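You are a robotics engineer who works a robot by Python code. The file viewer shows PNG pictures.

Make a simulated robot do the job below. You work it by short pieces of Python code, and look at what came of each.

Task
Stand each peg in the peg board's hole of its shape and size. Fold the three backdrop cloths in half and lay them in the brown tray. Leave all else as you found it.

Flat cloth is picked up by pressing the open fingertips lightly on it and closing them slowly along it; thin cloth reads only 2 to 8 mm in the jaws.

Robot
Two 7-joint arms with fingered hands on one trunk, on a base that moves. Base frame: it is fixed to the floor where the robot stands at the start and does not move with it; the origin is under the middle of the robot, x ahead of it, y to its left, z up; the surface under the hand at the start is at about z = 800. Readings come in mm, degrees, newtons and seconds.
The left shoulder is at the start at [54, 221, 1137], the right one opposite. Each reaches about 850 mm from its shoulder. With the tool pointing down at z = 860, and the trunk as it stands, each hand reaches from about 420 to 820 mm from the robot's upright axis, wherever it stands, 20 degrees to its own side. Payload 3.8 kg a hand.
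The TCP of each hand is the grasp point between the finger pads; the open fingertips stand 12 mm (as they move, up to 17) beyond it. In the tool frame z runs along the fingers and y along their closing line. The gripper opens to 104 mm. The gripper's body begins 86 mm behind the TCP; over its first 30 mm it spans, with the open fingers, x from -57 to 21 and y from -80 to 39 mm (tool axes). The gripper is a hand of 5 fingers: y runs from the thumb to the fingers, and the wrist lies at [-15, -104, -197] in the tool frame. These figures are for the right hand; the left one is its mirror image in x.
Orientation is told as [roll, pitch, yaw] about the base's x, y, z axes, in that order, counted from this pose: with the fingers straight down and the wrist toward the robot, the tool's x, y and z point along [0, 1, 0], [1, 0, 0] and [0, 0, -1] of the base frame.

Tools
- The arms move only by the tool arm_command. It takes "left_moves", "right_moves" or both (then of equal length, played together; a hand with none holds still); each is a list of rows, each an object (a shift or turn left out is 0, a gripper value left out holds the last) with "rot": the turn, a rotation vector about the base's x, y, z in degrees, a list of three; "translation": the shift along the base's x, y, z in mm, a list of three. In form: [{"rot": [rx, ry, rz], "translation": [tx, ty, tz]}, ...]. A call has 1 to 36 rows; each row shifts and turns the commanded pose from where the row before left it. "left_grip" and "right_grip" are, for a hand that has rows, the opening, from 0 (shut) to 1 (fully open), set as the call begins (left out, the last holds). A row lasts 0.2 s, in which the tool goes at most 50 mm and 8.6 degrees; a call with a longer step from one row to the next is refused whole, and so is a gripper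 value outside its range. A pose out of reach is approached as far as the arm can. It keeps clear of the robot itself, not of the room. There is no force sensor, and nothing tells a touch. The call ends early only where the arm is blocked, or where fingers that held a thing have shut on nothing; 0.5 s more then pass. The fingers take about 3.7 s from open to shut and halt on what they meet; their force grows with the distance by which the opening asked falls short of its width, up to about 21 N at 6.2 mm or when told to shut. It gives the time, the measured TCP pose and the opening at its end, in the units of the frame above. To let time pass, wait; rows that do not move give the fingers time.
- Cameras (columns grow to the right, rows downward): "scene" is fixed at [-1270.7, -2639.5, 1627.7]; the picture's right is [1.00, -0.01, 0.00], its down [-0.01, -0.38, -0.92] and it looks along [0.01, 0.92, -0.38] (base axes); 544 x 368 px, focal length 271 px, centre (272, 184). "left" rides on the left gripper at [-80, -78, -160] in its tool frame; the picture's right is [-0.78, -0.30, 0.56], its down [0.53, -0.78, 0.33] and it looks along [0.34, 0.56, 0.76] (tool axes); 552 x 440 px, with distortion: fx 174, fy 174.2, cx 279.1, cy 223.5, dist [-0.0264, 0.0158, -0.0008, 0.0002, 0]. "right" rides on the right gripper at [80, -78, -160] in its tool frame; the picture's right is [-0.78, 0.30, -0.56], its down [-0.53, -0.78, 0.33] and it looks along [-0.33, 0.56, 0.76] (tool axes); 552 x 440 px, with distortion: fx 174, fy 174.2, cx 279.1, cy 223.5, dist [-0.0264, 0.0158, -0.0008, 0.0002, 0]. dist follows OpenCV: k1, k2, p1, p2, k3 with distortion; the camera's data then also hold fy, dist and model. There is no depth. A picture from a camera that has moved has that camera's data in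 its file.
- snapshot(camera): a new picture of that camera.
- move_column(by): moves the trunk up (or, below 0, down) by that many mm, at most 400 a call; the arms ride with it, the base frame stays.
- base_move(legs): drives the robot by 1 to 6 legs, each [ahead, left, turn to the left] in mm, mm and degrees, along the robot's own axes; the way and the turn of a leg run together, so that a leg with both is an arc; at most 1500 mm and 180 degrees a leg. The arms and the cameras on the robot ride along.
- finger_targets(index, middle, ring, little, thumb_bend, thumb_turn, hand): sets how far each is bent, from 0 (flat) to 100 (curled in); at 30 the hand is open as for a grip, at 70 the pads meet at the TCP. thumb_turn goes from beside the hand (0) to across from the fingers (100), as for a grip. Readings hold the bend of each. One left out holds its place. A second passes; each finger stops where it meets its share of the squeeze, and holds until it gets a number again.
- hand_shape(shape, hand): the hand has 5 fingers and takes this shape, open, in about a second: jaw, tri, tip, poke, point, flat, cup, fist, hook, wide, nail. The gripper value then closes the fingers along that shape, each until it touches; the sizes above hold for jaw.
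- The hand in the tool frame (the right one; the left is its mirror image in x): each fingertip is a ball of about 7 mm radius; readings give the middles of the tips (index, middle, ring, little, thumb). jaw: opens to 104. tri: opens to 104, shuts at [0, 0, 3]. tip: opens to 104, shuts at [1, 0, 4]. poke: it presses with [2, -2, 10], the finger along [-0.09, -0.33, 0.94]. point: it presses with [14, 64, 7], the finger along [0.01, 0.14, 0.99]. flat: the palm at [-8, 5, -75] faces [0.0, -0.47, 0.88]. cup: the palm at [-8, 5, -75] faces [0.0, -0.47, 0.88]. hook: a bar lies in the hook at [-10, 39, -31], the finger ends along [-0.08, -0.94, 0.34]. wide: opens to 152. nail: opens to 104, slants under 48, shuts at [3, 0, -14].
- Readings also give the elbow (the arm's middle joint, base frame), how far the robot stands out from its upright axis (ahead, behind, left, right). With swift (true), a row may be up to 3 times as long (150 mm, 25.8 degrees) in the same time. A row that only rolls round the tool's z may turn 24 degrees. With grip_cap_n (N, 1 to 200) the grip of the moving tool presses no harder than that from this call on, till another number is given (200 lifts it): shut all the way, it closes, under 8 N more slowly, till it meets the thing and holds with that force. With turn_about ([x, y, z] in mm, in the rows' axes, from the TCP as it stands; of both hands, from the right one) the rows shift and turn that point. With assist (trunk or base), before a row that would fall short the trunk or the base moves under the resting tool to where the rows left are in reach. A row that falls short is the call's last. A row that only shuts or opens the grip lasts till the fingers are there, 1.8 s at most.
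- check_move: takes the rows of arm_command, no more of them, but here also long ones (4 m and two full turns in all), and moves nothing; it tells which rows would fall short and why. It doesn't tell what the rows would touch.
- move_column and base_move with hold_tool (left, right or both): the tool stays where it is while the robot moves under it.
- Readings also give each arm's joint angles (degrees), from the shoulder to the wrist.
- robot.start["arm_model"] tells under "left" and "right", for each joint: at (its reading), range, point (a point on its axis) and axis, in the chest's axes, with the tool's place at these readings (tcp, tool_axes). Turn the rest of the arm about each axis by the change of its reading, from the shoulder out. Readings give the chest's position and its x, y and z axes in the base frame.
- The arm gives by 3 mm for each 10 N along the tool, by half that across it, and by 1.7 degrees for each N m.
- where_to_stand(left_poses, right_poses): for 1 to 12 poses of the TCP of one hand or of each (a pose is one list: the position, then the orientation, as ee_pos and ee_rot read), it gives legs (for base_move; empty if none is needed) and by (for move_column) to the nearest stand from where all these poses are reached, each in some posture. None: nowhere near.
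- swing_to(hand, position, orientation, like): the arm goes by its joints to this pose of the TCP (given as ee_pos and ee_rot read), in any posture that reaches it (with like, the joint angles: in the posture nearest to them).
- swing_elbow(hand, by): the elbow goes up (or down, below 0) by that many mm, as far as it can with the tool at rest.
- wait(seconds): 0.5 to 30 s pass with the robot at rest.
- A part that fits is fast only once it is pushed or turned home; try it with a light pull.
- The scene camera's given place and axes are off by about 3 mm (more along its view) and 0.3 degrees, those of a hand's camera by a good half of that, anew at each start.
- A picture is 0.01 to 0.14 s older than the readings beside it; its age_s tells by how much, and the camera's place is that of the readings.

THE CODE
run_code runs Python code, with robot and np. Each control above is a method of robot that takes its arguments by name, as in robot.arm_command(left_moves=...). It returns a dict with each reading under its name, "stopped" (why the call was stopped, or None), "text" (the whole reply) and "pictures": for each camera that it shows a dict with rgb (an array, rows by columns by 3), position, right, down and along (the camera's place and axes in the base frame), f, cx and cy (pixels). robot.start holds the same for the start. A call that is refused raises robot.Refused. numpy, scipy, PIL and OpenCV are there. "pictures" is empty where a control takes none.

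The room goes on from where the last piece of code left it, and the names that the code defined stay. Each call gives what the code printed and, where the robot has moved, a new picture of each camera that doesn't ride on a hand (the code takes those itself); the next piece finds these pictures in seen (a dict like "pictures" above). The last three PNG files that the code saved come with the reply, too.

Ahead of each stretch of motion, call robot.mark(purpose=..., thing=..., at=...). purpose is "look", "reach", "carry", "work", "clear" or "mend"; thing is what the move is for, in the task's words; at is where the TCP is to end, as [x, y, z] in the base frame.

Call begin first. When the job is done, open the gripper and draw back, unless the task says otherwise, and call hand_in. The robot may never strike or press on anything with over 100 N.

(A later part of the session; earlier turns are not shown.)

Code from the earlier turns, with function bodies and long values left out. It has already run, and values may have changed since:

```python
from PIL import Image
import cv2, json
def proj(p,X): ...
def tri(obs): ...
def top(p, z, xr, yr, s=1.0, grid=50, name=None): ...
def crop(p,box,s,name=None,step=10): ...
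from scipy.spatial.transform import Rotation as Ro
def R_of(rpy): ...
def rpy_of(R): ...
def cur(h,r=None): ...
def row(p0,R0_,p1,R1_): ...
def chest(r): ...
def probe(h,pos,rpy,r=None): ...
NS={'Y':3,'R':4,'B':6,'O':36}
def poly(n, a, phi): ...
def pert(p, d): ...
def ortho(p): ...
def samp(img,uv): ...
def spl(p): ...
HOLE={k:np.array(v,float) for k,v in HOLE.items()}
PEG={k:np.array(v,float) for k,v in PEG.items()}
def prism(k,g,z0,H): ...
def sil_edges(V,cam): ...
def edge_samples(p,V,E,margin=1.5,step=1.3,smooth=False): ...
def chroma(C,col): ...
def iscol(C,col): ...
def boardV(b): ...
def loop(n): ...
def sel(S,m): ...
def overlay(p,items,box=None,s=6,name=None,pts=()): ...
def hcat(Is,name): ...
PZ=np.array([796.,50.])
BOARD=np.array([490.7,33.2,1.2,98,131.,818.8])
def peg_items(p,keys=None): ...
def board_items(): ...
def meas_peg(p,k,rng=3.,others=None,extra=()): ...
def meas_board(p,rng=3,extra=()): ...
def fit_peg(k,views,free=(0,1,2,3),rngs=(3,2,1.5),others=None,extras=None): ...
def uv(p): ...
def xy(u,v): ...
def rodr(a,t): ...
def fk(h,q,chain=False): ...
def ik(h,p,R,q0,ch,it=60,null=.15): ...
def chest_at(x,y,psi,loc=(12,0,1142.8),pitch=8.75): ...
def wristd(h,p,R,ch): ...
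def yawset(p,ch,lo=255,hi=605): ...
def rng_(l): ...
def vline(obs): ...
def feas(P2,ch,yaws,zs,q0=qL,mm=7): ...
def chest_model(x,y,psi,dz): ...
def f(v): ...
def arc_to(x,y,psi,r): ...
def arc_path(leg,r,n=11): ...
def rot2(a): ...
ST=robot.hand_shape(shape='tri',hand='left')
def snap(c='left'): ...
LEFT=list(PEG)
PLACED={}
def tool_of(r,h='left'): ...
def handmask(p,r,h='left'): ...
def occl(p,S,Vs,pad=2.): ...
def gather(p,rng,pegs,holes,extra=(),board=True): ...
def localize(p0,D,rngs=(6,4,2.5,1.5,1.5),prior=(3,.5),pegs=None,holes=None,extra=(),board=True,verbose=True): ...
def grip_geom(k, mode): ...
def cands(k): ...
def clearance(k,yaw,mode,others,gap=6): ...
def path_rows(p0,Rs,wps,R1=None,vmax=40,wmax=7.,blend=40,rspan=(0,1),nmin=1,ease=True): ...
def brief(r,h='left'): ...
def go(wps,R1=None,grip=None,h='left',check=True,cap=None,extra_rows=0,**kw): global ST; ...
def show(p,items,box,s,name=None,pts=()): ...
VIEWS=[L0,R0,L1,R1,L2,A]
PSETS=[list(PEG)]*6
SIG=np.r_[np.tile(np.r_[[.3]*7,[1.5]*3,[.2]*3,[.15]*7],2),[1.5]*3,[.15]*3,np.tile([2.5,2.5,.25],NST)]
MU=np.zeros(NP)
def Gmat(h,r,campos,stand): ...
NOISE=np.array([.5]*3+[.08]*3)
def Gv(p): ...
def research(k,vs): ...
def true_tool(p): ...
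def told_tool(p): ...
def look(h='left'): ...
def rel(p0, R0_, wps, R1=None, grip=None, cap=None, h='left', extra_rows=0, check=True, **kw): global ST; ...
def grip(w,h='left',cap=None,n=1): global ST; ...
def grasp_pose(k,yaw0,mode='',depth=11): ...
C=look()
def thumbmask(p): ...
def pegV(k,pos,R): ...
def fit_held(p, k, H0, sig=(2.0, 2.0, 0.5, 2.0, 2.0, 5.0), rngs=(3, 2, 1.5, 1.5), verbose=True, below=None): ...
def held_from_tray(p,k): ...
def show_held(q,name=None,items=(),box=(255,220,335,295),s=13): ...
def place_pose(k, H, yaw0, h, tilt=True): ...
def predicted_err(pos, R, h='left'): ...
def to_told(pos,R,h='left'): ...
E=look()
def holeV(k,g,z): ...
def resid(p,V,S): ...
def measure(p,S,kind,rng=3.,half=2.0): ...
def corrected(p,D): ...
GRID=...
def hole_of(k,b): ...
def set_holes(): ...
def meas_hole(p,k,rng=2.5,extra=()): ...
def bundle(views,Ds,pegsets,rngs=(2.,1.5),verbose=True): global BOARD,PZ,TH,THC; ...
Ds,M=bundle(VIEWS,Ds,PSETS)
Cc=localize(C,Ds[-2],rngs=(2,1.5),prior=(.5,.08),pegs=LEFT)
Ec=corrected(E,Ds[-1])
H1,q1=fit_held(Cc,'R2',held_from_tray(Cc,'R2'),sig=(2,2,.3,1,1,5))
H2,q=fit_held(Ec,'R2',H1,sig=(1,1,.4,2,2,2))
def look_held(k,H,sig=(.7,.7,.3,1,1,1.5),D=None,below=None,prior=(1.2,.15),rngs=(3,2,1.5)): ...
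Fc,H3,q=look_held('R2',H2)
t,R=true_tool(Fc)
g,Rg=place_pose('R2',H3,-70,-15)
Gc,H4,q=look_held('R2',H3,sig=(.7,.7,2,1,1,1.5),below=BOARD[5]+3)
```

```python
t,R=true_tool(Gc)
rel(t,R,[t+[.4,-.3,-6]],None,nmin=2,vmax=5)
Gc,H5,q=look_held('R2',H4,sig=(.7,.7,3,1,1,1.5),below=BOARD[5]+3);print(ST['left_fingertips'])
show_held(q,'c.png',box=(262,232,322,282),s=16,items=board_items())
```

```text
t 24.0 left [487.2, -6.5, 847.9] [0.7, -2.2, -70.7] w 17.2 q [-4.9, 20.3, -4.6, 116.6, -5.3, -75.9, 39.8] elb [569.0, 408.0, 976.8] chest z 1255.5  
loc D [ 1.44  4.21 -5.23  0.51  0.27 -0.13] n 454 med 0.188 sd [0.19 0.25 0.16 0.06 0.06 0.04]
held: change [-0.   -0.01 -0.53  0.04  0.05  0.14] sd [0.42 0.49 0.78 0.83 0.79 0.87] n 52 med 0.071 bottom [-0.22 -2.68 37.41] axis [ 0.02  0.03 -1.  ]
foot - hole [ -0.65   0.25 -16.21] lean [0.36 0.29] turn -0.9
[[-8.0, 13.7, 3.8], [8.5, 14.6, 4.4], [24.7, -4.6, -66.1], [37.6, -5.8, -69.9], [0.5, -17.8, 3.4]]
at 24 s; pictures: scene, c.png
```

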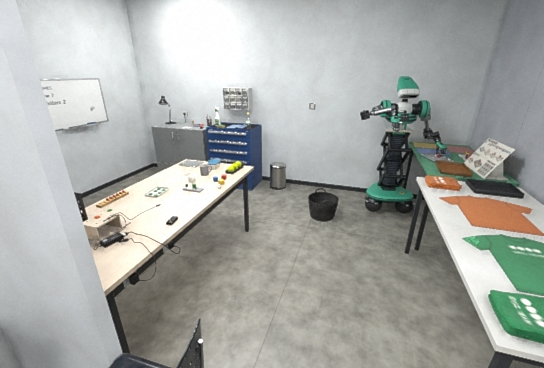

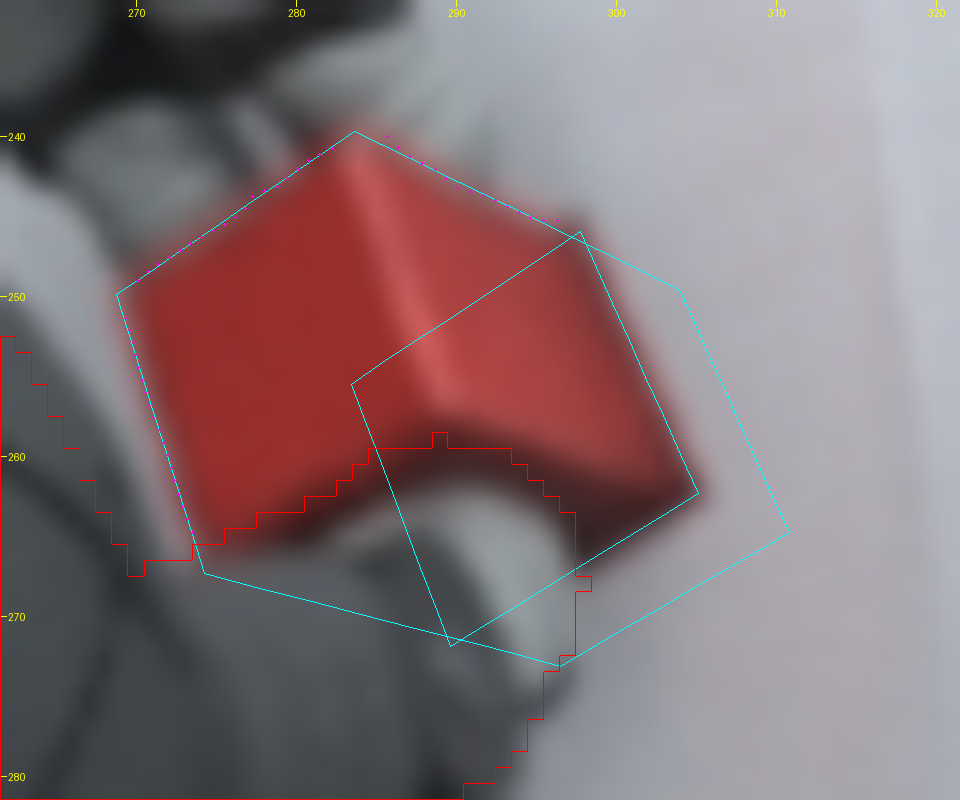

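```python
robot.mark(purpose='clear',thing='medium square peg',at=[487,-6,885])
ST=robot.arm_command(left_moves=[{'translation':[0,0,2.5]},{'translation':[0,0,0]},{'translation':[0,0,0]}],left_grip=38/104);brief(ST)
def fit_placed(k,pcs,depth=16,verbose=True,rngs=(3,2,1.5)):
    v=np.array([0,0,0,0,0,0.]);w=1/np.array([.5,.5,4,1.5,1.5,2.5])
    def VV(v):
        R=Ro.from_rotvec(v[3:],degrees=True).as_matrix()@Ro.from_euler('z',HOLE[k][3],degrees=True).as_matrix()
        return pegV(k,np.r_[HOLE[k][:2],BOARD[5]-8]+v[:3]-R[:,2]*(depth-8),R)
    for rng in rngs:
        V=VV(v);Ss=[]
        for q in pcs:
            if np.any(proj(q,V)<-5000):continue
            S=edge_samples(q,V,sil_edges(V,q['position']),smooth=k[0]=='O',margin=1.7,step=.9)
            S=sel(S,S['X'][:,2]>BOARD[5]+4);S=occl(q,S,[W for o,W in PLACED.items() if o!=k]+list(q.get('extra',[])))
            if len(S['u'])>3:Ss.append((q,measure(q,S,k[0],rng)))
        if not Ss:return None
        rs=lambda v:np.concatenate([resid(q,VV(v),S) for q,S in Ss])/.45
        for it in range(4):
            r=rs(v);J=np.stack([(rs(v+np.eye(6)[i]*1e-3)-r)/1e-3 for i in range(6)],1)
            wt=1/(1+(r/(.8 if rng<2 else 2))**2);A_=J.T@(J*wt[:,None])+np.diag(w*w);v=v-np.linalg.solve(A_,J.T@(wt*r)+w*w*v)
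    if verbose:print(k,'depth',round(depth-v[2],1),'+-',round(np.sqrt(np.linalg.inv(A_)[2,2]),1),'off',v[:2],'rot',v[3:],'n',len(r),'med',round(np.median(np.abs(r))*.45,2) if len(r) else None)
    return VV(v)
PLACED['R2']=prism('R2',np.r_[HOLE['R2'][:2],PEG['R2'][2],HOLE['R2'][3]],BOARD[5]-16,PZ[1])
p=look();pc=localize(p,Gc['D'],rngs=(2,1.5),prior=(1,.15),pegs=[]);q=dict(pc);q['mask']=thumbmask(pc)
V=fit_placed('R2',[q]);show(q,[(V,sil_edges(V,q['position']))],(255,220,335,295),12,'a.png')
```

```text
t 25.1 left [487.6, -6.7, 847.0] [0.8, -2.1, -70.7] w 33.1 q [-4.9, 20.3, -4.6, 116.6, -5.3, -76.0, 39.7] elb [569.0, 408.0, 976.8] chest z 1255.1  
loc D [ 1.62  4.26 -5.32  0.5   0.3  -0.14] n 446 med 0.196 sd [0.19 0.25 0.15 0.06 0.06 0.04]
R2 depth 16.8 +- 0.8 off [0.17 0.17] rot [ 0.26  0.08 -0.36] n 51 med 0.06
at 25 s; pictures: scene, a.png
```

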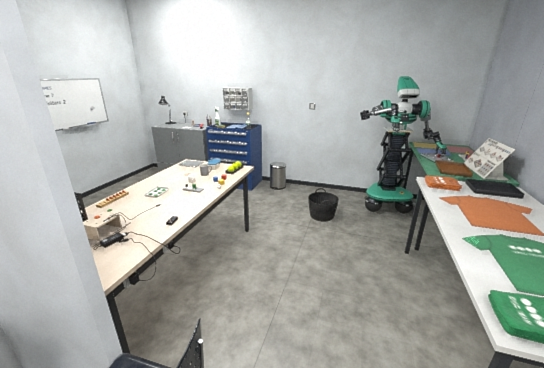

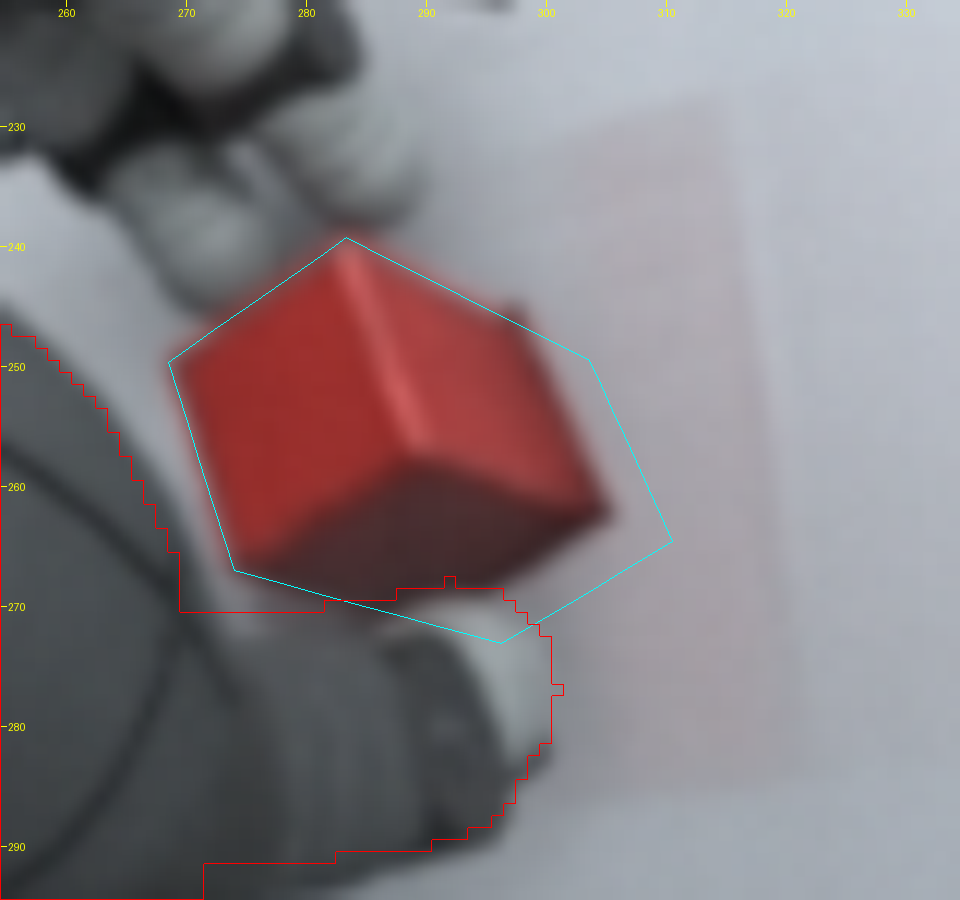

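```python
NAME={k:['small','medium','large'][int(k[1])-1]+' '+{'R':'square','O':'round','B':'hexagonal','Y':'triangular'}[k[0]]+' peg' for k in GRID}
def told_now():return told_tool(look())
def open_for(k,mode,gap=6):
    t,f=grip_geom(k,mode);w=f-t-14+2*gap
    if k[0]=='O':w=max(w,2*PEG[k][2]+2*gap-2)
    if mode=='A':w=3*PEG[k][2]+2*gap-5
    return w
def approach(k,yaw,mode='',via=(),lift=38,Rg=None,gap=6,hz=40):
    global AP
    g,Rg0=grasp_pose(k,yaw,mode);Rg=Rg0 if Rg is None else Rg
    robot.mark(purpose='reach',thing=NAME[k],at=[round(float(v)) for v in g])
    gt,Rt=to_told(g+[0,0,hz],Rg);t,R=told_now()
    wps=([t+[0,0,lift]] if lift else [])+list(via)+[gt]
    if not rel(t,R,wps,Rt,grip=max(open_for(k,mode,gap),1),blend=[16]*(lift>0)+[60]*len(via),rspan=(.12 if lift else 0,.9)):return
    p=look();pc=localize(p,Gv(p)@TH,rngs=(3,2,1.5),prior=(1,.15),holes=[]);AP=pc
    g0=PEG[k].copy();r=fit_peg(k,[pc],free=(0,1,3),rngs=(2,1.5),others=LEFT);print('peg change',PEG[k]-g0,r)
    VIEWS.append(p);Ds.append(pc['D']);PSETS.append(list(LEFT));return pc
def pick(k,yaw,mode='',Rg=None,cap=8):
    global HH,PK
    t,R=true_tool(AP);g,Rg0=grasp_pose(k,yaw,mode)
    if Rg is None:Rg=Rg0
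    g=g+Rg@np.array([-.3,-1.0,0])
    if not rel(t,R,[g+[0,0,22],g],Rg,vmax=14,blend=10,rspan=(0,.5)):return
    grip(0,cap=cap)
    p=look();pc=localize(p,AP['D']+(Gv(p)-Gv(AP['raw']))@TH,rngs=(2,1.5),prior=(.5,.08),pegs=[o for o in LEFT if o!=k],holes=[],board=False) if len(LEFT)>2 else corrected(p,AP['D']+(Gv(p)-Gv(AP['raw']))@TH)
    HH,q=fit_held(pc,k,held_from_tray(pc,k),sig=(2,2,.3,1.5,1.5,5 if k[0]!='O' else .01));PK=pc
    return q
pc=approach('R3',-43);I1=show(pc,peg_items(pc,LEFT),(220,200,350,330),7)
I1.save('a.png')
```

```text
t 27.7 left [794.2, -20.9, 885.2] [-0.2, -0.4, -42.9] w 38.6 q [0.8, 33.3, 27.2, 93.5, 11.1, -74.3, 33.8] elb [637.0, 373.1, 1017.0] chest z 1255.6  
loc D [ 0.53  4.08 -7.1   0.59  0.21 -0.14] n 258 med 0.104 sd [0.39 0.38 0.34 0.08 0.1  0.05]
peg change [-0.09 -0.04  0.   -0.25] (np.float64(0.10570029971172913), 66, np.float64(0.005206618235519707))
at 28 s; pictures: scene, a.png
```

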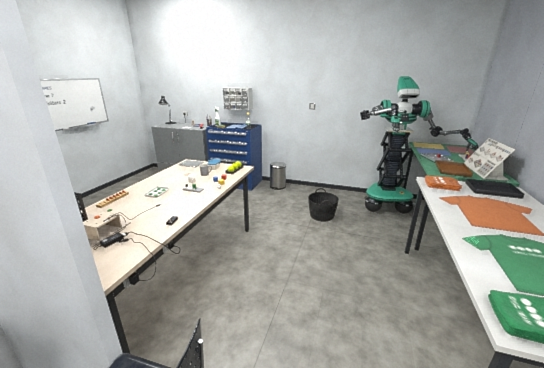

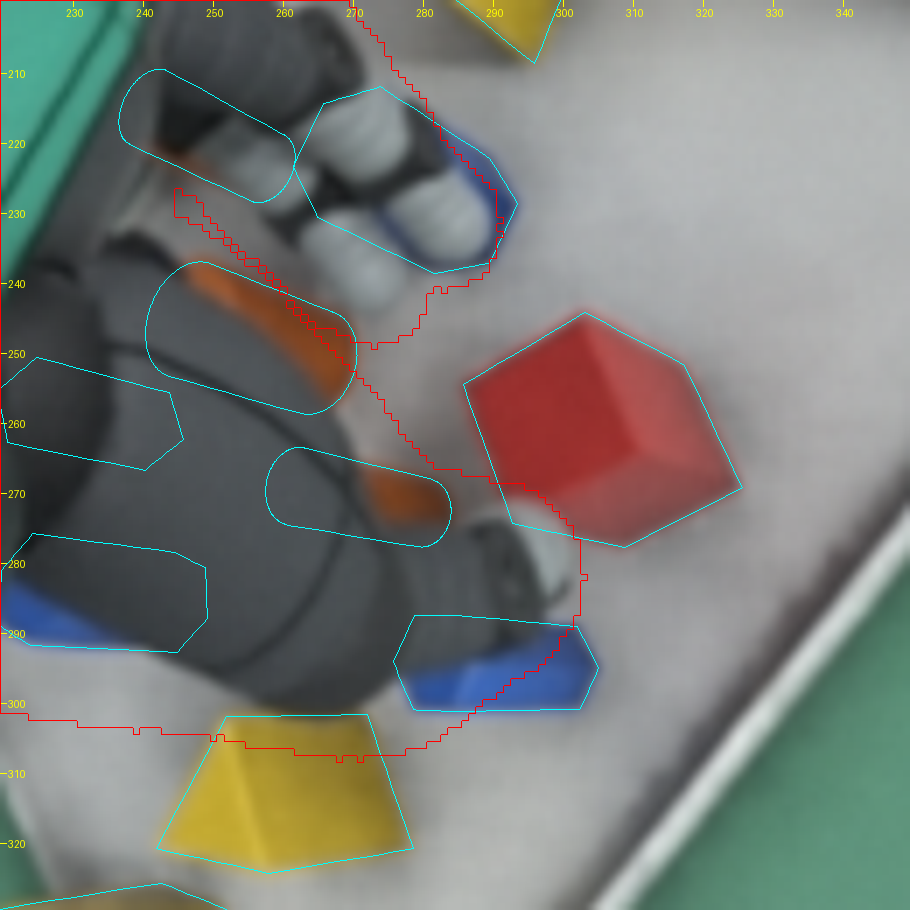

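```python
def pick(k,yaw,mode='',Rg=None,cap=8,off=(-.5,1.3,0)):
    global HH,PK
    t,R=true_tool(AP);g,Rg0=grasp_pose(k,yaw,mode)
    if Rg is None:Rg=Rg0
    g=g+Rg@np.array(off)
    if not rel(t,R,[g+[0,0,22],g],Rg,vmax=14,blend=10,rspan=(0,.5)):return
    grip(0,cap=cap)
    p=look();D=AP['D']+(Gv(p)-Gv(AP['raw']))@TH
    pc=localize(p,D,rngs=(2,1.5),prior=(.5,.08),pegs=[o for o in LEFT if o!=k],holes=[],board=False) if len(LEFT)>3 else corrected(p,D)
    HH,q=fit_held(pc,k,held_from_tray(pc,k),sig=(2,2,.3,1.5,1.5,5 if k[0]!='O' else .01));PK=pc
    return q
def carry(k,yaw,h=11,via=(),zc=70):
    global HH,HC
    g,Rg=place_pose(k,HH,yaw,h);d,el,mg=predicted_err(g,Rg);print('to',g,rpy_of(Rg),'elbow',el,'margin',mg)
    gt,Rt=to_told(g,Rg);t,R=told_now()
    robot.mark(purpose='carry',thing=NAME[k],at=[round(float(v)) for v in g-[0,0,h+16]])
    if not rel(t,R,[t+[0,0,zc]]+list(via)+[np.r_[gt[:2],t[2]+zc],gt],Rt,blend=[20]+[60]*len(via)+[28],rspan=(.15,.85),vmax=38):return
    if k in LEFT:LEFT.remove(k)
    HC,HH,q=look_held(k,HH,sig=(1,1,.4,2,2,2.5 if k[0]!='O' else .01));return q
q=pick('R3',-43);I1=show_held(q,s=10)
if q is not None and 20<ST['left_gripper_width']<30:
    q=carry('R3',-48);hcat([I1,show_held(q,s=10,items=board_items())],'b.png')
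```

```text
t 28.8 left [794.6, -21.8, 845.0] [-0.2, -0.5, -43.3] w 38.6 q [0.5, 31.4, 25.6, 88.7, 9.4, -67.9, 34.0] elb [629.0, 375.1, 1011.2] chest z 1255.6  
t 30.3 left [794.4, -21.9, 845.2] [-0.2, -0.5, -43.3] w 21.8 q [0.5, 31.4, 25.6, 88.7, 9.4, -67.9, 34.1] elb [629.0, 375.1, 1011.2] chest z 1255.6  
  tips [[-9.4, 17.6, 3.7], [8.4, 18.3, 4.5], [-0.2, -20.9, 2.8]] [62.0, 62.0, 99.0, 100.0, 61.0, 100.0]
loc D [ 0.54  4.28 -7.06  0.58  0.24 -0.15] n 229 med 0.119 sd [0.22 0.26 0.23 0.05 0.06 0.04]
held: change [-0.1  -0.01  0.    0.99  0.68  2.36] sd [0.16 0.18 0.28 0.34 0.3  0.56] n 111 med 0.078 bottom [ 0.37 -1.87 38.28] axis [-0.01  0.02 -1.  ]
to [550.1   62.61 871.88] [ -0.63  -0.98 -46.38] elbow [542.88 463.41 973.83] margin 15.158115775604642
t 33.1 left [550.0, 60.5, 875.0] [-1.0, -1.3, -46.2] w 21.4 q [-15.2, 17.6, 4.0, 129.1, -12.9, -88.6, 54.9] elb [567.0, 459.1, 980.9] chest z 1255.9  
loc D [ 1.32  4.42 -5.29  0.41  0.35 -0.11] n 610 med 0.152 sd [0.22 0.21 0.09 0.05 0.06 0.02]
held: change [-0.12 -0.4  -0.1   1.1  -0.29 -0.43] sd [0.19 0.21 0.36 0.37 0.33 0.57] n 112 med 0.076 bottom [ 0.11 -2.8  38.16] axis [-0.01  0.04 -1.  ]
foot - hole [-1.23  0.62 10.26] lean [ 1.32 -0.51] turn 0.5
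at 33 s; pictures: scene, b.png
```

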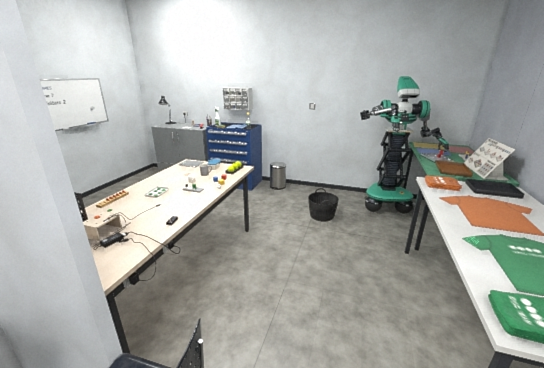

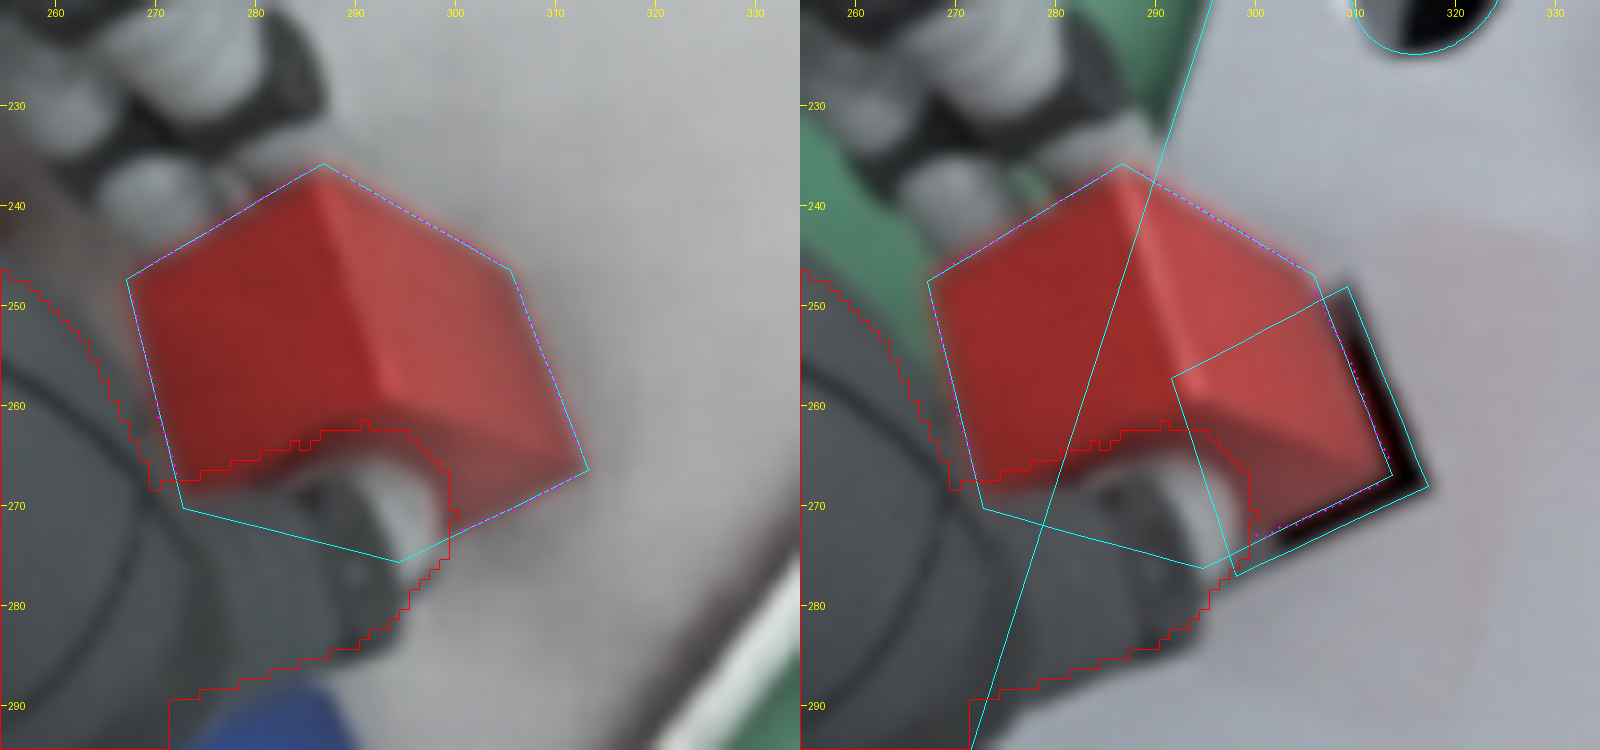

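```python
def insert(k,depth=18):
    global HH,HC
    t,R=true_tool(HC);g,Rg=place_pose(k,HH,rpy_of(R)[2],0);h=t[2]-g[2]
    rv=Ro.from_matrix(Rg@R.T).as_rotvec(degrees=True);d=g-t;a=max(h-4,0)
    rows=[{'translation':[d[0]*.7,d[1]*.7,-a*.5],'rot':list(rv*.7)},{'translation':[d[0]*.3,d[1]*.3,-a*.5],'rot':list(rv*.3)}]
    rest=h-a+depth
    rows+=[{'translation':[0,0,-rest*f]} for f in (.12,.16,.22,.25,.17,.08)]
    rows=json.loads(json.dumps(rows,default=float))
    tx=robot.check_move(left_moves=rows)['text']
    if 'every row' not in tx:print(tx);return
    globals()['ST']=robot.arm_command(left_moves=rows);brief(ST)
    HC,HH,q=look_held(k,HH,sig=(.7,.7,2.5,1.5,1.5,1.5 if k[0]!='O' else .01),below=BOARD[5]+3,D=HC['D'])
    t,R=true_tool(HC);q['depth']=BOARD[5]-(t+R@HH[0])[2];return q
def release(k,w):
    global ST
    robot.mark(purpose='clear',thing=NAME[k],at=[round(v) for v in ST['left_ee_pos']])
    ST=robot.arm_command(left_moves=[{'translation':[0,0,1]},{'translation':[0,0,0]},{'translation':[0,0,0]}],left_grip=w/104);brief(ST)
    PLACED[k]=prism(k,np.r_[HOLE[k][:2],PEG[k][2],HOLE[k][3]],BOARD[5]-16.3,PZ[1])
    p=look();pc=localize(p,HC['D'],rngs=(2,1.5),prior=(1,.15),pegs=[]);q=dict(pc);q['mask']=thumbmask(pc)
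    V=fit_placed(k,[q]);return show(q,[(V,sil_edges(V,q['position']))],(255,220,335,295),10)
E=HC['raw'];VIEWS.append(E);Ds.append(HC['D']);PSETS.append([])
q=insert('R3');I1=show_held(q,s=10,items=board_items())
if q['depth']>14:hcat([I1,release('R3',40)],'a.png')
else:I1.save('a.png')
```

```text
t 35.2 left [550.7, 60.3, 847.6] [-0.4, -2.5, -46.8] w 21.8 q [-16.9, 18.1, 2.2, 125.5, -15.0, -83.5, 57.5] elb [570.0, 467.0, 983.0] chest z 1255.6  
loc D [ 0.88  4.65 -5.22  0.42  0.34 -0.06] n 593 med 0.166 sd [0.17 0.15 0.07 0.04 0.05 0.02]
held: change [-0.34  0.01 -0.55 -0.44 -0.5  -0.34] sd [0.38 0.47 0.71 1.   0.93 0.68] n 63 med 0.066 bottom [-0.48 -2.59 37.62] axis [ 0.    0.03 -1.  ]
foot - hole [ -0.21  -0.39 -16.42] lean [0.18 0.62] turn 0.3
t 36.3 left [550.6, 59.9, 848.7] [-0.4, -2.5, -46.7] w 36.3 q [-16.8, 18.1, 2.2, 125.7, -15.2, -83.7, 57.5] elb [569.9, 466.1, 983.0] chest z 1255.5  
loc D [ 1.02  4.63 -5.14  0.4   0.3  -0.04] n 618 med 0.183 sd [0.17 0.15 0.08 0.04 0.05 0.01]
R3 depth 15.9 +- 0.7 off [-0.05 -0.13] rot [ 0.22 -0.61  0.85] n 58 med 0.06
at 36 s; pictures: scene, a.png
```

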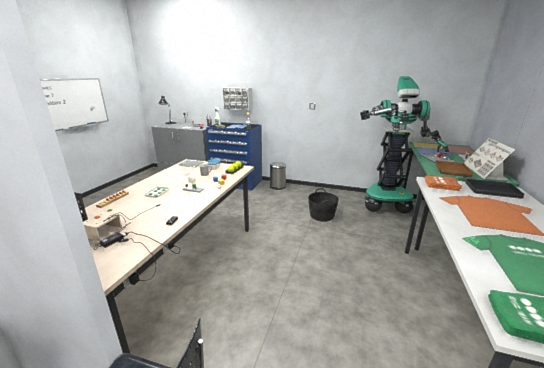

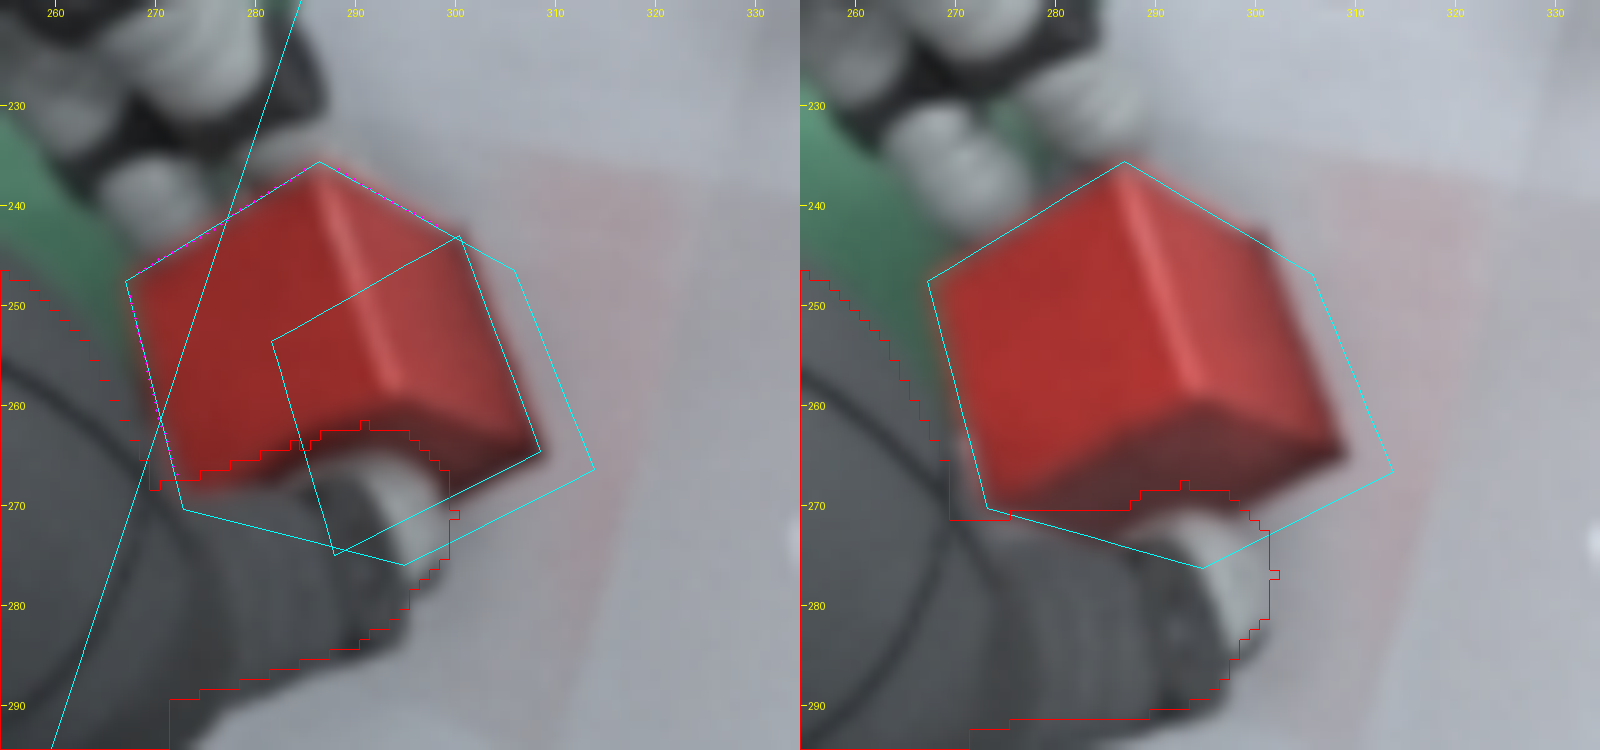

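```python
print(LEFT,list(PLACED));brief(ST)
Ds,M=bundle(VIEWS,Ds,PSETS,rngs=(1.5,));print()
def place_opts(k,mode):
    st=360/NS[k[0]]
    if k[0]=='O':ys=range(-120,11,15)
    else:ys=[HOLE[k][3]+(180 if mode=='A' else 0)+i*st for i in range(-8,4)];ys=[y for y in ys if -140<y<25]
    out=[]
    for y in ys:
        r=[ik('left',[*HOLE[k][:2],z],R_of((0,0,y)),ST['left_joint angles'],chest(ST)) for z in (915,845)]
        out.append((round(y),'X' if max(a[1] for a in r)>1 else round(min(a[3] for a in r))))
    return out
for k in LEFT:
    print(k,[(round(float(y)),m,*clearance(k,y,m,LEFT)) for y,m in cands(k)][::2 if k[0]=='O' else 1])
    print('    hole',{m:place_opts(k,m) for m in (['A','B'] if k[0]=='Y' else [''])})
```

```text
['Y1', 'Y2', 'Y3', 'B1', 'B2', 'B3', 'R1', 'O1', 'O2', 'O3'] ['R2', 'R3']
t 36.3 left [550.6, 59.9, 848.7] [-0.4, -2.5, -46.7] w 36.3 q [-16.8, 18.1, 2.2, 125.7, -15.2, -83.7, 57.5] elb [569.9, 466.1, 983.0] chest z 1255.5  
p 2965 med 0.103; h 2459 med 0.223; b 699 med 0.096; BOARD [485.69  29.58   1.4   96.5  128.79 822.81] PZ [801.45  45.96] mount [ 2.31 -0.77  1.48  0.04 -0.1   0.06] last res [ 0.17  0.17 -0.12 -0.01  0.02  0.01]
Y1 [861.51 119.45   6.05  45.93]; Y2 [830.48  72.6    8.17 111.66]; Y3 [ 868.23 -114.68   10.41   58.69]; B1 [797.46  28.05   7.75  54.79]; B2 [902.59  60.95  10.63  34.71]; B3 [862.02 -55.01  13.62  54.84]; R1 [932.76  26.16   7.61  51.53]; R2 [768.8  -70.48  10.79  35.24]; R3 [793.39 -18.73  13.82  46.76]; O1 [841.78  12.87   7.59   0.  ]; O2 [932.49 -52.27  10.44   0.  ]; O3 [888.92  -8.32  13.35   0.  ]; 
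Y1 [(-14, 'A', 29.3, 'B2'), (-74, 'B', 13.5, 'Y2')]
    hole {'A': [(-79, 29)], 'B': [(-139, 46), (-19, 9)]}
Y2 [(-68, 'A', 16.7, 'O1'), (-8, 'B', 25.3, 'Y1')]
    hole {'A': [(-119, 40), (1, 8)], 'B': [(-59, 23)]}
Y3 [(-1, 'A', 37.3, 'B3'), (-61, 'B', 4.0, 'B3')]
    hole {'A': [(-119, 'X'), (1, 'X')], 'B': [(-59, 1)]}
B1 [(-65, '', 11.2, 'O1'), (-5, '', 4.8, 'O1')]
    hole {'': [(-99, 'X'), (-39, 2), (21, 'X')]}
B2 [(-85, '', 3.8, 'R1'), (-25, '', -0.5, 'R1')]
    hole {'': [(-139, 20), (-79, 7), (-19, 9)]}
B3 [(-65, '', 4.5, 'Y3'), (-5, '', 19.2, 'O2')]
    hole {'': [(-139, 53), (-79, 35), (-19, 17)]}
R1 [(-38, '', -2.2, 'B2')]
    hole {'': [(-89, 8), (1, 'X')]}
O1 [(-110, '', 14.1, 'Y2'), (-90, '', 7.6, 'Y2'), (-70, '', 9.1, 'Y2'), (-50, '', 5.6, 'O3'), (-30, '', 2.6, 'B1'), (-10, '', 1.0, 'B1'), (10, '', 6.9, 'O3')]
    hole {'': [(-120, 25), (-105, 22), (-90, 20), (-75, 21), (-60, 19), (-45, 15), (-30, 11), (-15, 6), (0, 1)]}
O2 [(-110, '', 30.1, 'R1'), (-90, '', 22.9, 'O3'), (-70, '', 13.4, 'O3'), (-50, '', 8.2, 'O3'), (-30, '', 10.2, 'O3'), (-10, '', 16.1, 'B3'), (10, '', 16.8, 'B3')]
    hole {'': [(-120, 30), (-105, 26), (-90, 22), (-75, 21), (-60, 21), (-45, 20), (-30, 17), (-15, 13), (0, 9)]}
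O3 [(-110, '', 0.7, 'B3'), (-90, '', 2.5, 'B3'), (-70, '', 9.8, 'B3'), (-50, '', 8.9, 'O1'), (-30, '', 1.1, 'O1'), (-10, '', 3.5, 'O1'), (10, '', 10.5, 'R1')]
    hole {'': [(-120, 8), (-105, 3), (-90, 'X'), (-75, 'X'), (-60, 'X'), (-45, 'X'), (-30, 3), (-15, 7), (0, 6)]}
at 36 s; pictures: none, as the robot has not moved
```

```python
pc=approach('Y1',-14,'A');print(grip_geom('Y1','A'),ST['left_fingertips'])
show(pc,peg_items(pc,LEFT),(240,200,350,310),9,'a.png')
```

```text
t 38.9 left [862.2, 118.6, 883.7] [-0.6, -0.6, -13.9] w 26.1 q [-15.3, 26.6, 43.8, 105.2, 3.7, -83.1, 51.2] elb [626.0, 450.9, 1007.1] chest z 1255.1  
loc D [-0.01  4.61 -6.61  0.37  0.25 -0.19] n 633 med 0.224 sd [0.29 0.23 0.22 0.06 0.08 0.03]
peg change [-0.12 -0.08  0.    5.53] (np.float64(0.6637217272646881), 43, np.float64(0.10381289220481585))
(np.float64(-13.249347228340477), np.float64(11.798694456680956)) [[-8.7, 20.3, 3.9], [8.6, 19.7, 3.5], [24.6, -7.7, -56.5], [35.4, -7.7, -61.9], [0.0, -21.0, 2.8]]
at 39 s; pictures: scene, a.png
```

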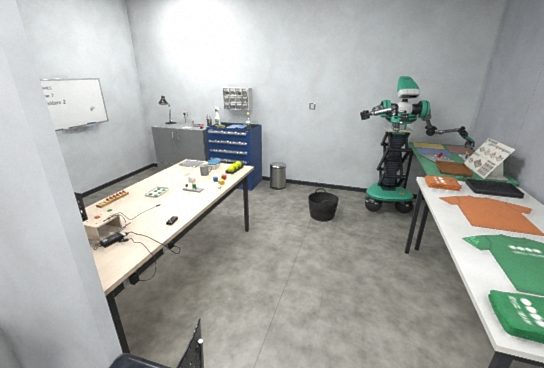

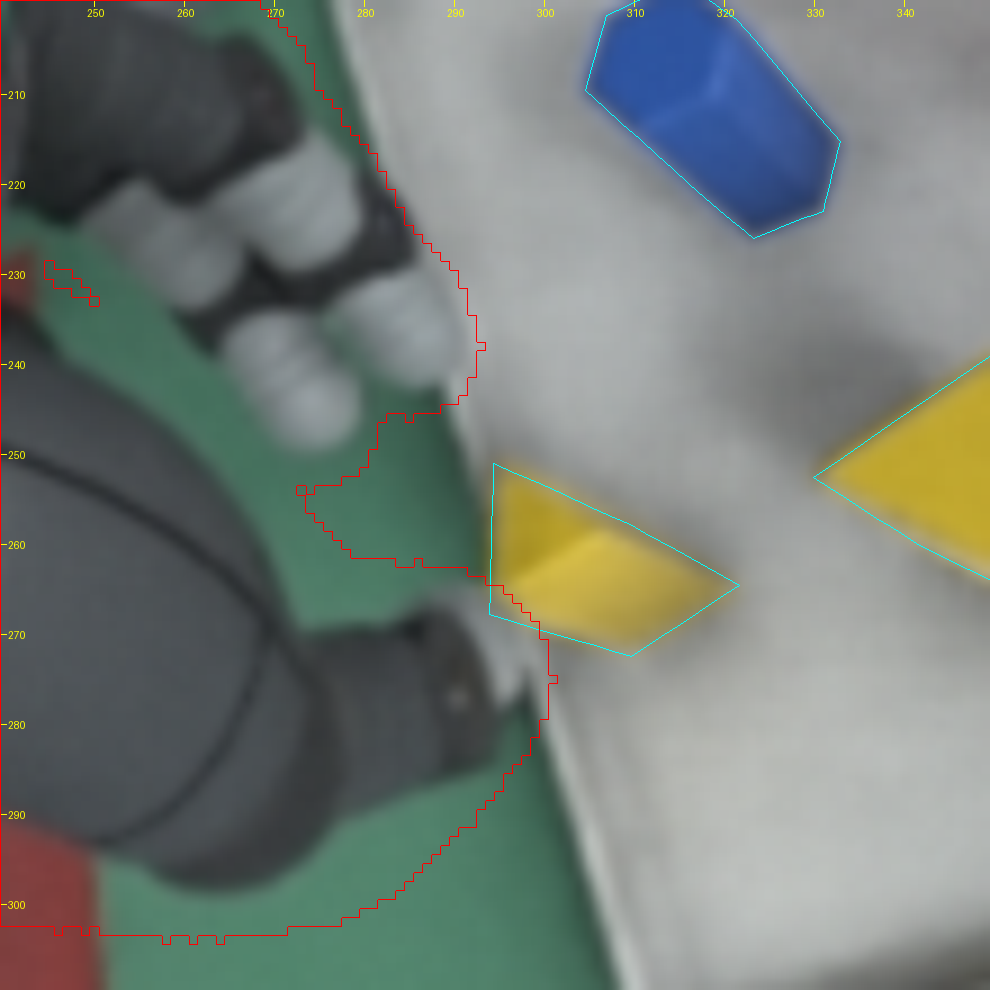

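```python
vs=[pert(p,d) for p,d in zip(VIEWS,Ds)]
Is=[]
for n,p in enumerate(vs):
    if 'Y1' not in PSETS[n]:continue
    S=meas_peg(p,'Y1',2.5,PSETS[n])
    if S is None:continue
    V=prism('Y1',PEG['Y1'],*PZ);u=proj(p,V).mean(0).astype(int);print(n,len(S['u']),np.abs(S['off']).mean().round(2))
    if n in(1,5,6) or n>=len(vs)-3:Is.append(overlay(p,[(V,sil_edges(V,p['position']))],(u[0]-25,u[1]-25,u[0]+25,u[1]+25),8,pts=[S]))
hcat(Is,'a.png')
p=vs[-1];S=meas_peg(p,'Y1',2.5,LEFT);overlay(p,[],(288,244,328,280),24,'b.png',pts=[S])
```

```text
0 32 0.32
1 40 0.54
2 22 0.23
3 27 0.48
5 63 0.47
6 83 0.53
8 47 0.41
10 44 0.55
at 39 s; pictures: a.png, b.png
```

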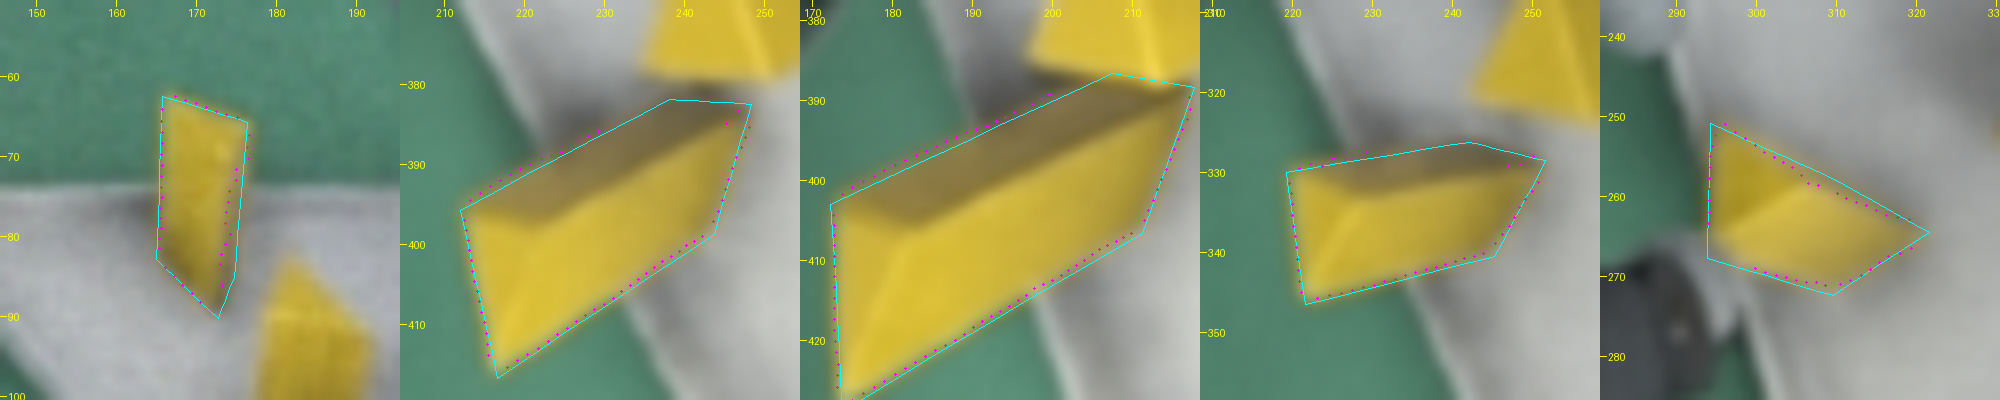

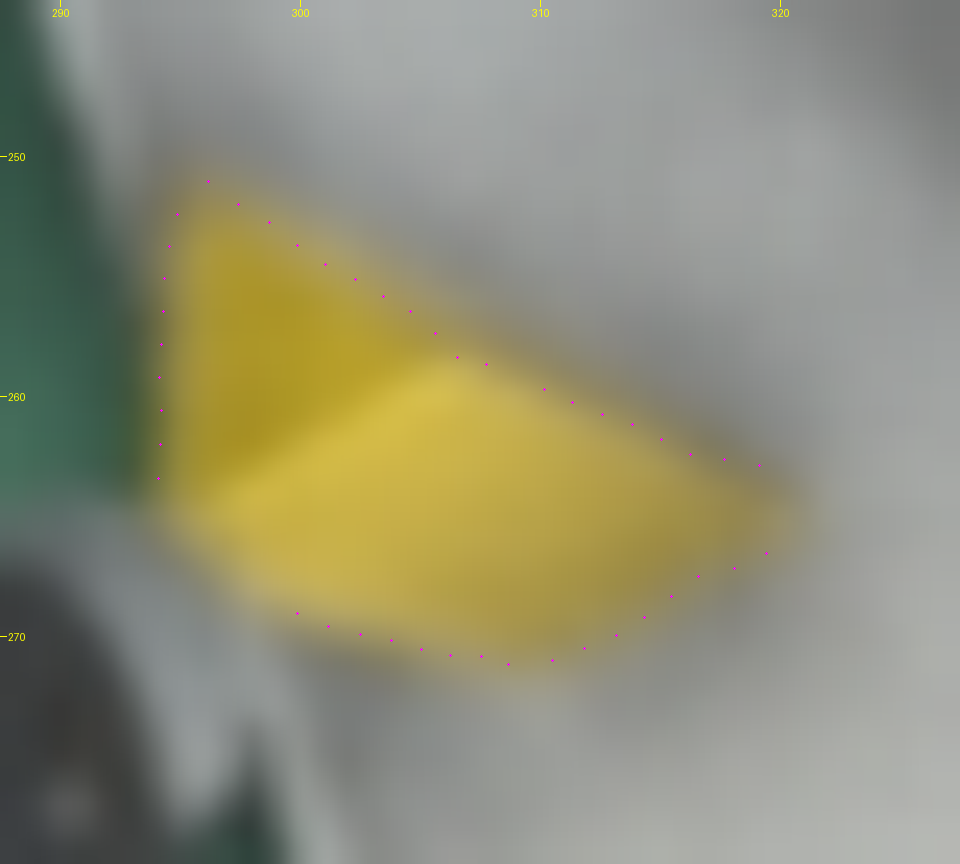

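```python
from scipy.spatial import ConvexHull
PC=1.0
def prism(k,g,z0,H):
    n=NS[k[0]];A_=poly(n,g[2]-PC,g[3])+g[:2];B_=poly(n,g[2],g[3])+g[:2]
    return np.concatenate([np.c_[Q,np.full(n,z)] for Q,z in [(A_,z0),(B_,z0+PC),(B_,z0+H-PC),(A_,z0+H)]])
def sil_edges(V,cam):
    w=V-cam;d=w.mean(0);d/=np.linalg.norm(d);a=np.cross(d,[.3,.5,.8]);a/=np.linalg.norm(a);b=np.cross(d,a)
    h=ConvexHull(np.c_[w@a,w@b]/(w@d)[:,None]).vertices
    return [(h[i],h[(i+1)%len(h)]) for i in range(len(h))]
PEG0={k:v.copy() for k,v in PEG.items()};PZ0=PZ.copy()
for PC in (.3,.8,1.3,1.8):
    PZ=PZ0+[-.35*PC,.7*PC];out=[]
    for k in PEG:
        PEG[k]=PEG0[k].copy();idx=[n for n in range(len(vs)) if k in PSETS[n] and n>=4]
        r=fit_peg(k,[vs[n] for n in idx],rngs=(2,1.5,1.5),others=[o for o in PEG if o not in PLACED]);out.append(r[2])
    print(PC,np.mean(out).round(4),(np.array(out)*100).round(1),PEG['Y1'],PEG['Y2'],PEG['Y3'])
```

```text
0.3 0.018 [2.7 2.1 1.8 1.9 0.4 1.6 0.4 0.9 0.5 1.7 3.8 3.8] [861.51 119.58   6.04  45.3 ] [830.51  72.52   8.16 111.2 ] [ 868.17 -114.55   10.6    60.47]
0.8 0.0217 [3.2 2.4 2.5 2.3 0.8 2.2 0.4 1.  0.7 2.  4.1 4.4] [861.53 119.79   6.04  44.12] [830.56  72.53   8.21 111.39] [ 868.24 -114.68   10.63   60.5 ]
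1.3 0.0278 [3.8 3.2 3.7 3.  1.5 3.  0.7 1.2 1.1 2.6 4.5 5. ] [861.57 120.     6.04  42.89] [830.63  72.55   8.26 111.56] [ 868.33 -114.81   10.67   60.54]
1.8 0.0353 [4.4 4.4 5.1 3.8 2.4 3.7 1.3 1.7 1.7 3.4 4.8 5.6] [861.63 120.17   6.05  42.1 ] [830.69  72.56   8.28 111.55] [ 868.42 -114.93   10.72   60.58]
at 39 s; pictures: none, as the robot has not moved
```

```python
PC=.3;PZ=PZ0+[-.1,.2]
for k in PEG:PEG[k]=PEG0[k].copy()
PEG['Y1']=np.array([861.5,119.6,6.0,45.3])
def synth_setup(p,k,V,mask,below=None):
    u=proj(p,V);x0,y0=np.floor(u.min(0)-6).astype(int);x1,y1=np.ceil(u.max(0)+7).astype(int);n=len(V)//4
    C=p['rgb'][y0:y1,x0:x1].astype(float);hh,ww=C.shape[:2];SS=6
    yy,xx=np.mgrid[0:hh,0:ww];U=(xx-ww/2)/15;W=(yy-hh/2)/15
    faces=[list(range(3*n,4*n))]
    for i in range(n):
        j=(i+1)%n;nn=np.cross(V[n+j]-V[n+i],V[2*n+i]-V[n+i]);w=p['position']-V[n+i]
        if nn@w/np.linalg.norm(nn)/np.linalg.norm(w)>.02:faces.append([n+i,n+j,2*n+j,2*n+i])
    faces[0]=list(range(2*n,3*n))
    gy,gx=np.mgrid[0:hh*SS,0:ww*SS];gx=(gx+.5)/SS-.5+x0;gy=(gy+.5)/SS-.5+y0
    def covers(V,sg):
        u=proj(p,V);out=[]
        for f in faces:
            q=u[f];ar=np.sign(np.sum(q[:,0]*np.roll(q[:,1],-1)-q[:,1]*np.roll(q[:,0],-1)));c=np.ones(gx.shape,np.float32)
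            for a,b in zip(q,np.roll(q,-1,0)):
                e=(b-a)/np.linalg.norm(b-a);c*=np.clip(ar*(e[0]*(gy-a[1])-e[1]*(gx-a[0]))*SS+.5,0,1).astype(np.float32)
            out.append(cv2.resize(cv2.GaussianBlur(c,(0,0),sg*SS),(ww,hh),interpolation=cv2.INTER_AREA).astype(float))
        return out
    tot=sum(covers(V,.8));ok=(cv2.dilate((tot>.5).astype(np.uint8),cv2.getStructuringElement(cv2.MORPH_ELLIPSE,(7,7)))>0)&(mask[y0:y1,x0:x1]==0)
    inn=ok&(cv2.erode((tot>.5).astype(np.uint8),cv2.getStructuringElement(cv2.MORPH_ELLIPSE,(5,5)))>0)
    ch=chroma(C,k[0]);lum=C.mean(-1)
    def res(V,sg,wt=None,img=False):
        cs=covers(V,sg);bg=1-sum(cs);Bs=np.stack([c*f for c in cs+[bg] for f in (1,U,W)],-1);out=[];o=0
        for y,m,nb in((ch,ok,Bs.shape[-1]),(lum,inn,Bs.shape[-1]-3)):
            A_=Bs[m][:,:nb];w=np.ones(m.sum()) if wt is None else wt[o:o+m.sum()];o+=m.sum()
            reg=np.tile([1e-4,.1,.1],nb//3);co=np.linalg.solve(A_.T@(A_*w[:,None])+np.diag(reg),A_.T@(w*y[m]));out.append(A_@co-y[m])
            if img:return np.concatenate([ch*ok,(Bs@co)*ok,(ch-Bs@co)*ok*3+60],1)
        return np.concatenate(out)
    return res
def synth_fit(p,k,VV,v0,sig,mask,sg=1.0,steps=None,iters=5,noise=9.):
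    v=np.r_[v0,sg];w=1/np.r_[sig,.3];pm=np.r_[np.zeros(len(v0)),sg];steps=np.r_[np.minimum(np.array(sig)*.1,.2),.03]
    for it in range(iters):
        if it in(0,2):res=synth_setup(p,k,VV(v[:-1]),mask);wt=None
        r=res(VV(v[:-1]),v[-1],wt);wt=1/(1+(r/8)**2);r=res(VV(v[:-1]),v[-1],wt)
        J=np.stack([(res(VV((v+np.eye(len(v))[i]*steps[i])[:-1]),v[-1]+steps[i]*(i==len(v)-1),wt)-r)/steps[i] for i in range(len(v))],1)
        A_=J.T@(J*wt[:,None])/noise**2+np.diag(w*w);v=v-np.linalg.solve(A_,J.T@(wt*r)/noise**2+w*w*(v-pm))
    return v,np.sqrt(np.diag(np.linalg.inv(A_))),np.median(np.abs(r)),res(VV(v[:-1]),v[-1],wt,True)
def other_mask(p,k,others):
    m=thumbmask(p).copy()
    for o in others:
        if o!=k:
            u=proj(p,prism(o,PEG[o],*PZ))
            if u.min()>-3000:
                mm=np.zeros_like(m);cv2.fillConvexPoly(mm,cv2.convexHull(np.round(u).astype(np.int32)),1);m|=cv2.dilate(mm,np.ones((5,5),np.uint8))
    return m
ims=[]
for k,n in [('Y1',10),('Y1',5),('Y1',8),('Y2',10),('Y2',5),('B2',10),('B1',10)]:
    p=corrected(VIEWS[n],Ds[n]);g=PEG[k].copy()
    v,sd,md,im=synth_fit(p,k,lambda v:prism(k,g+v,*PZ),np.zeros(4),[2,2,1,10],other_mask(p,k,PSETS[n]))
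    print(k,n,g+v[:4],'sigma',v[4].round(2),'sd',sd,'med',md.round(1));ims.append(Image.fromarray(np.clip(im*1.5,0,255).astype(np.uint8)).resize((im.shape[1]*4,im.shape[0]*4),Image.NEAREST).convert('RGB'))
hcat(ims[:3],'a.png')
```

```text
Y1 10 [861.28 119.21   5.91  47.69] sigma 1.3 sd [0.11 0.11 0.06 0.71 0.06] med 1.1
Y1 5 [861.54 119.29   5.98  47.88] sigma 1.29 sd [0.08 0.07 0.03 0.41 0.04] med 1.5
Y1 8 [861.55 119.17   6.09  46.92] sigma 1.29 sd [0.12 0.11 0.05 0.62 0.05] med 1.5
Y2 10 [830.48  72.5    8.09 110.23] sigma 1.28 sd [0.05 0.08 0.05 0.27 0.04] med 1.4
Y2 5 [830.52  72.59   8.26 111.77] sigma 1.29 sd [0.07 0.06 0.03 0.28 0.04] med 2.1
B2 10 [902.87  61.02  10.75  33.25] sigma 1.35 sd [0.13 0.1  0.07 1.02 0.06] med 0.9
B1 10 [797.19  28.06   7.72  54.96] sigma 1.3 sd [0.06 0.07 0.05 0.91 0.06] med 0.9
at 39 s; pictures: a.png
```

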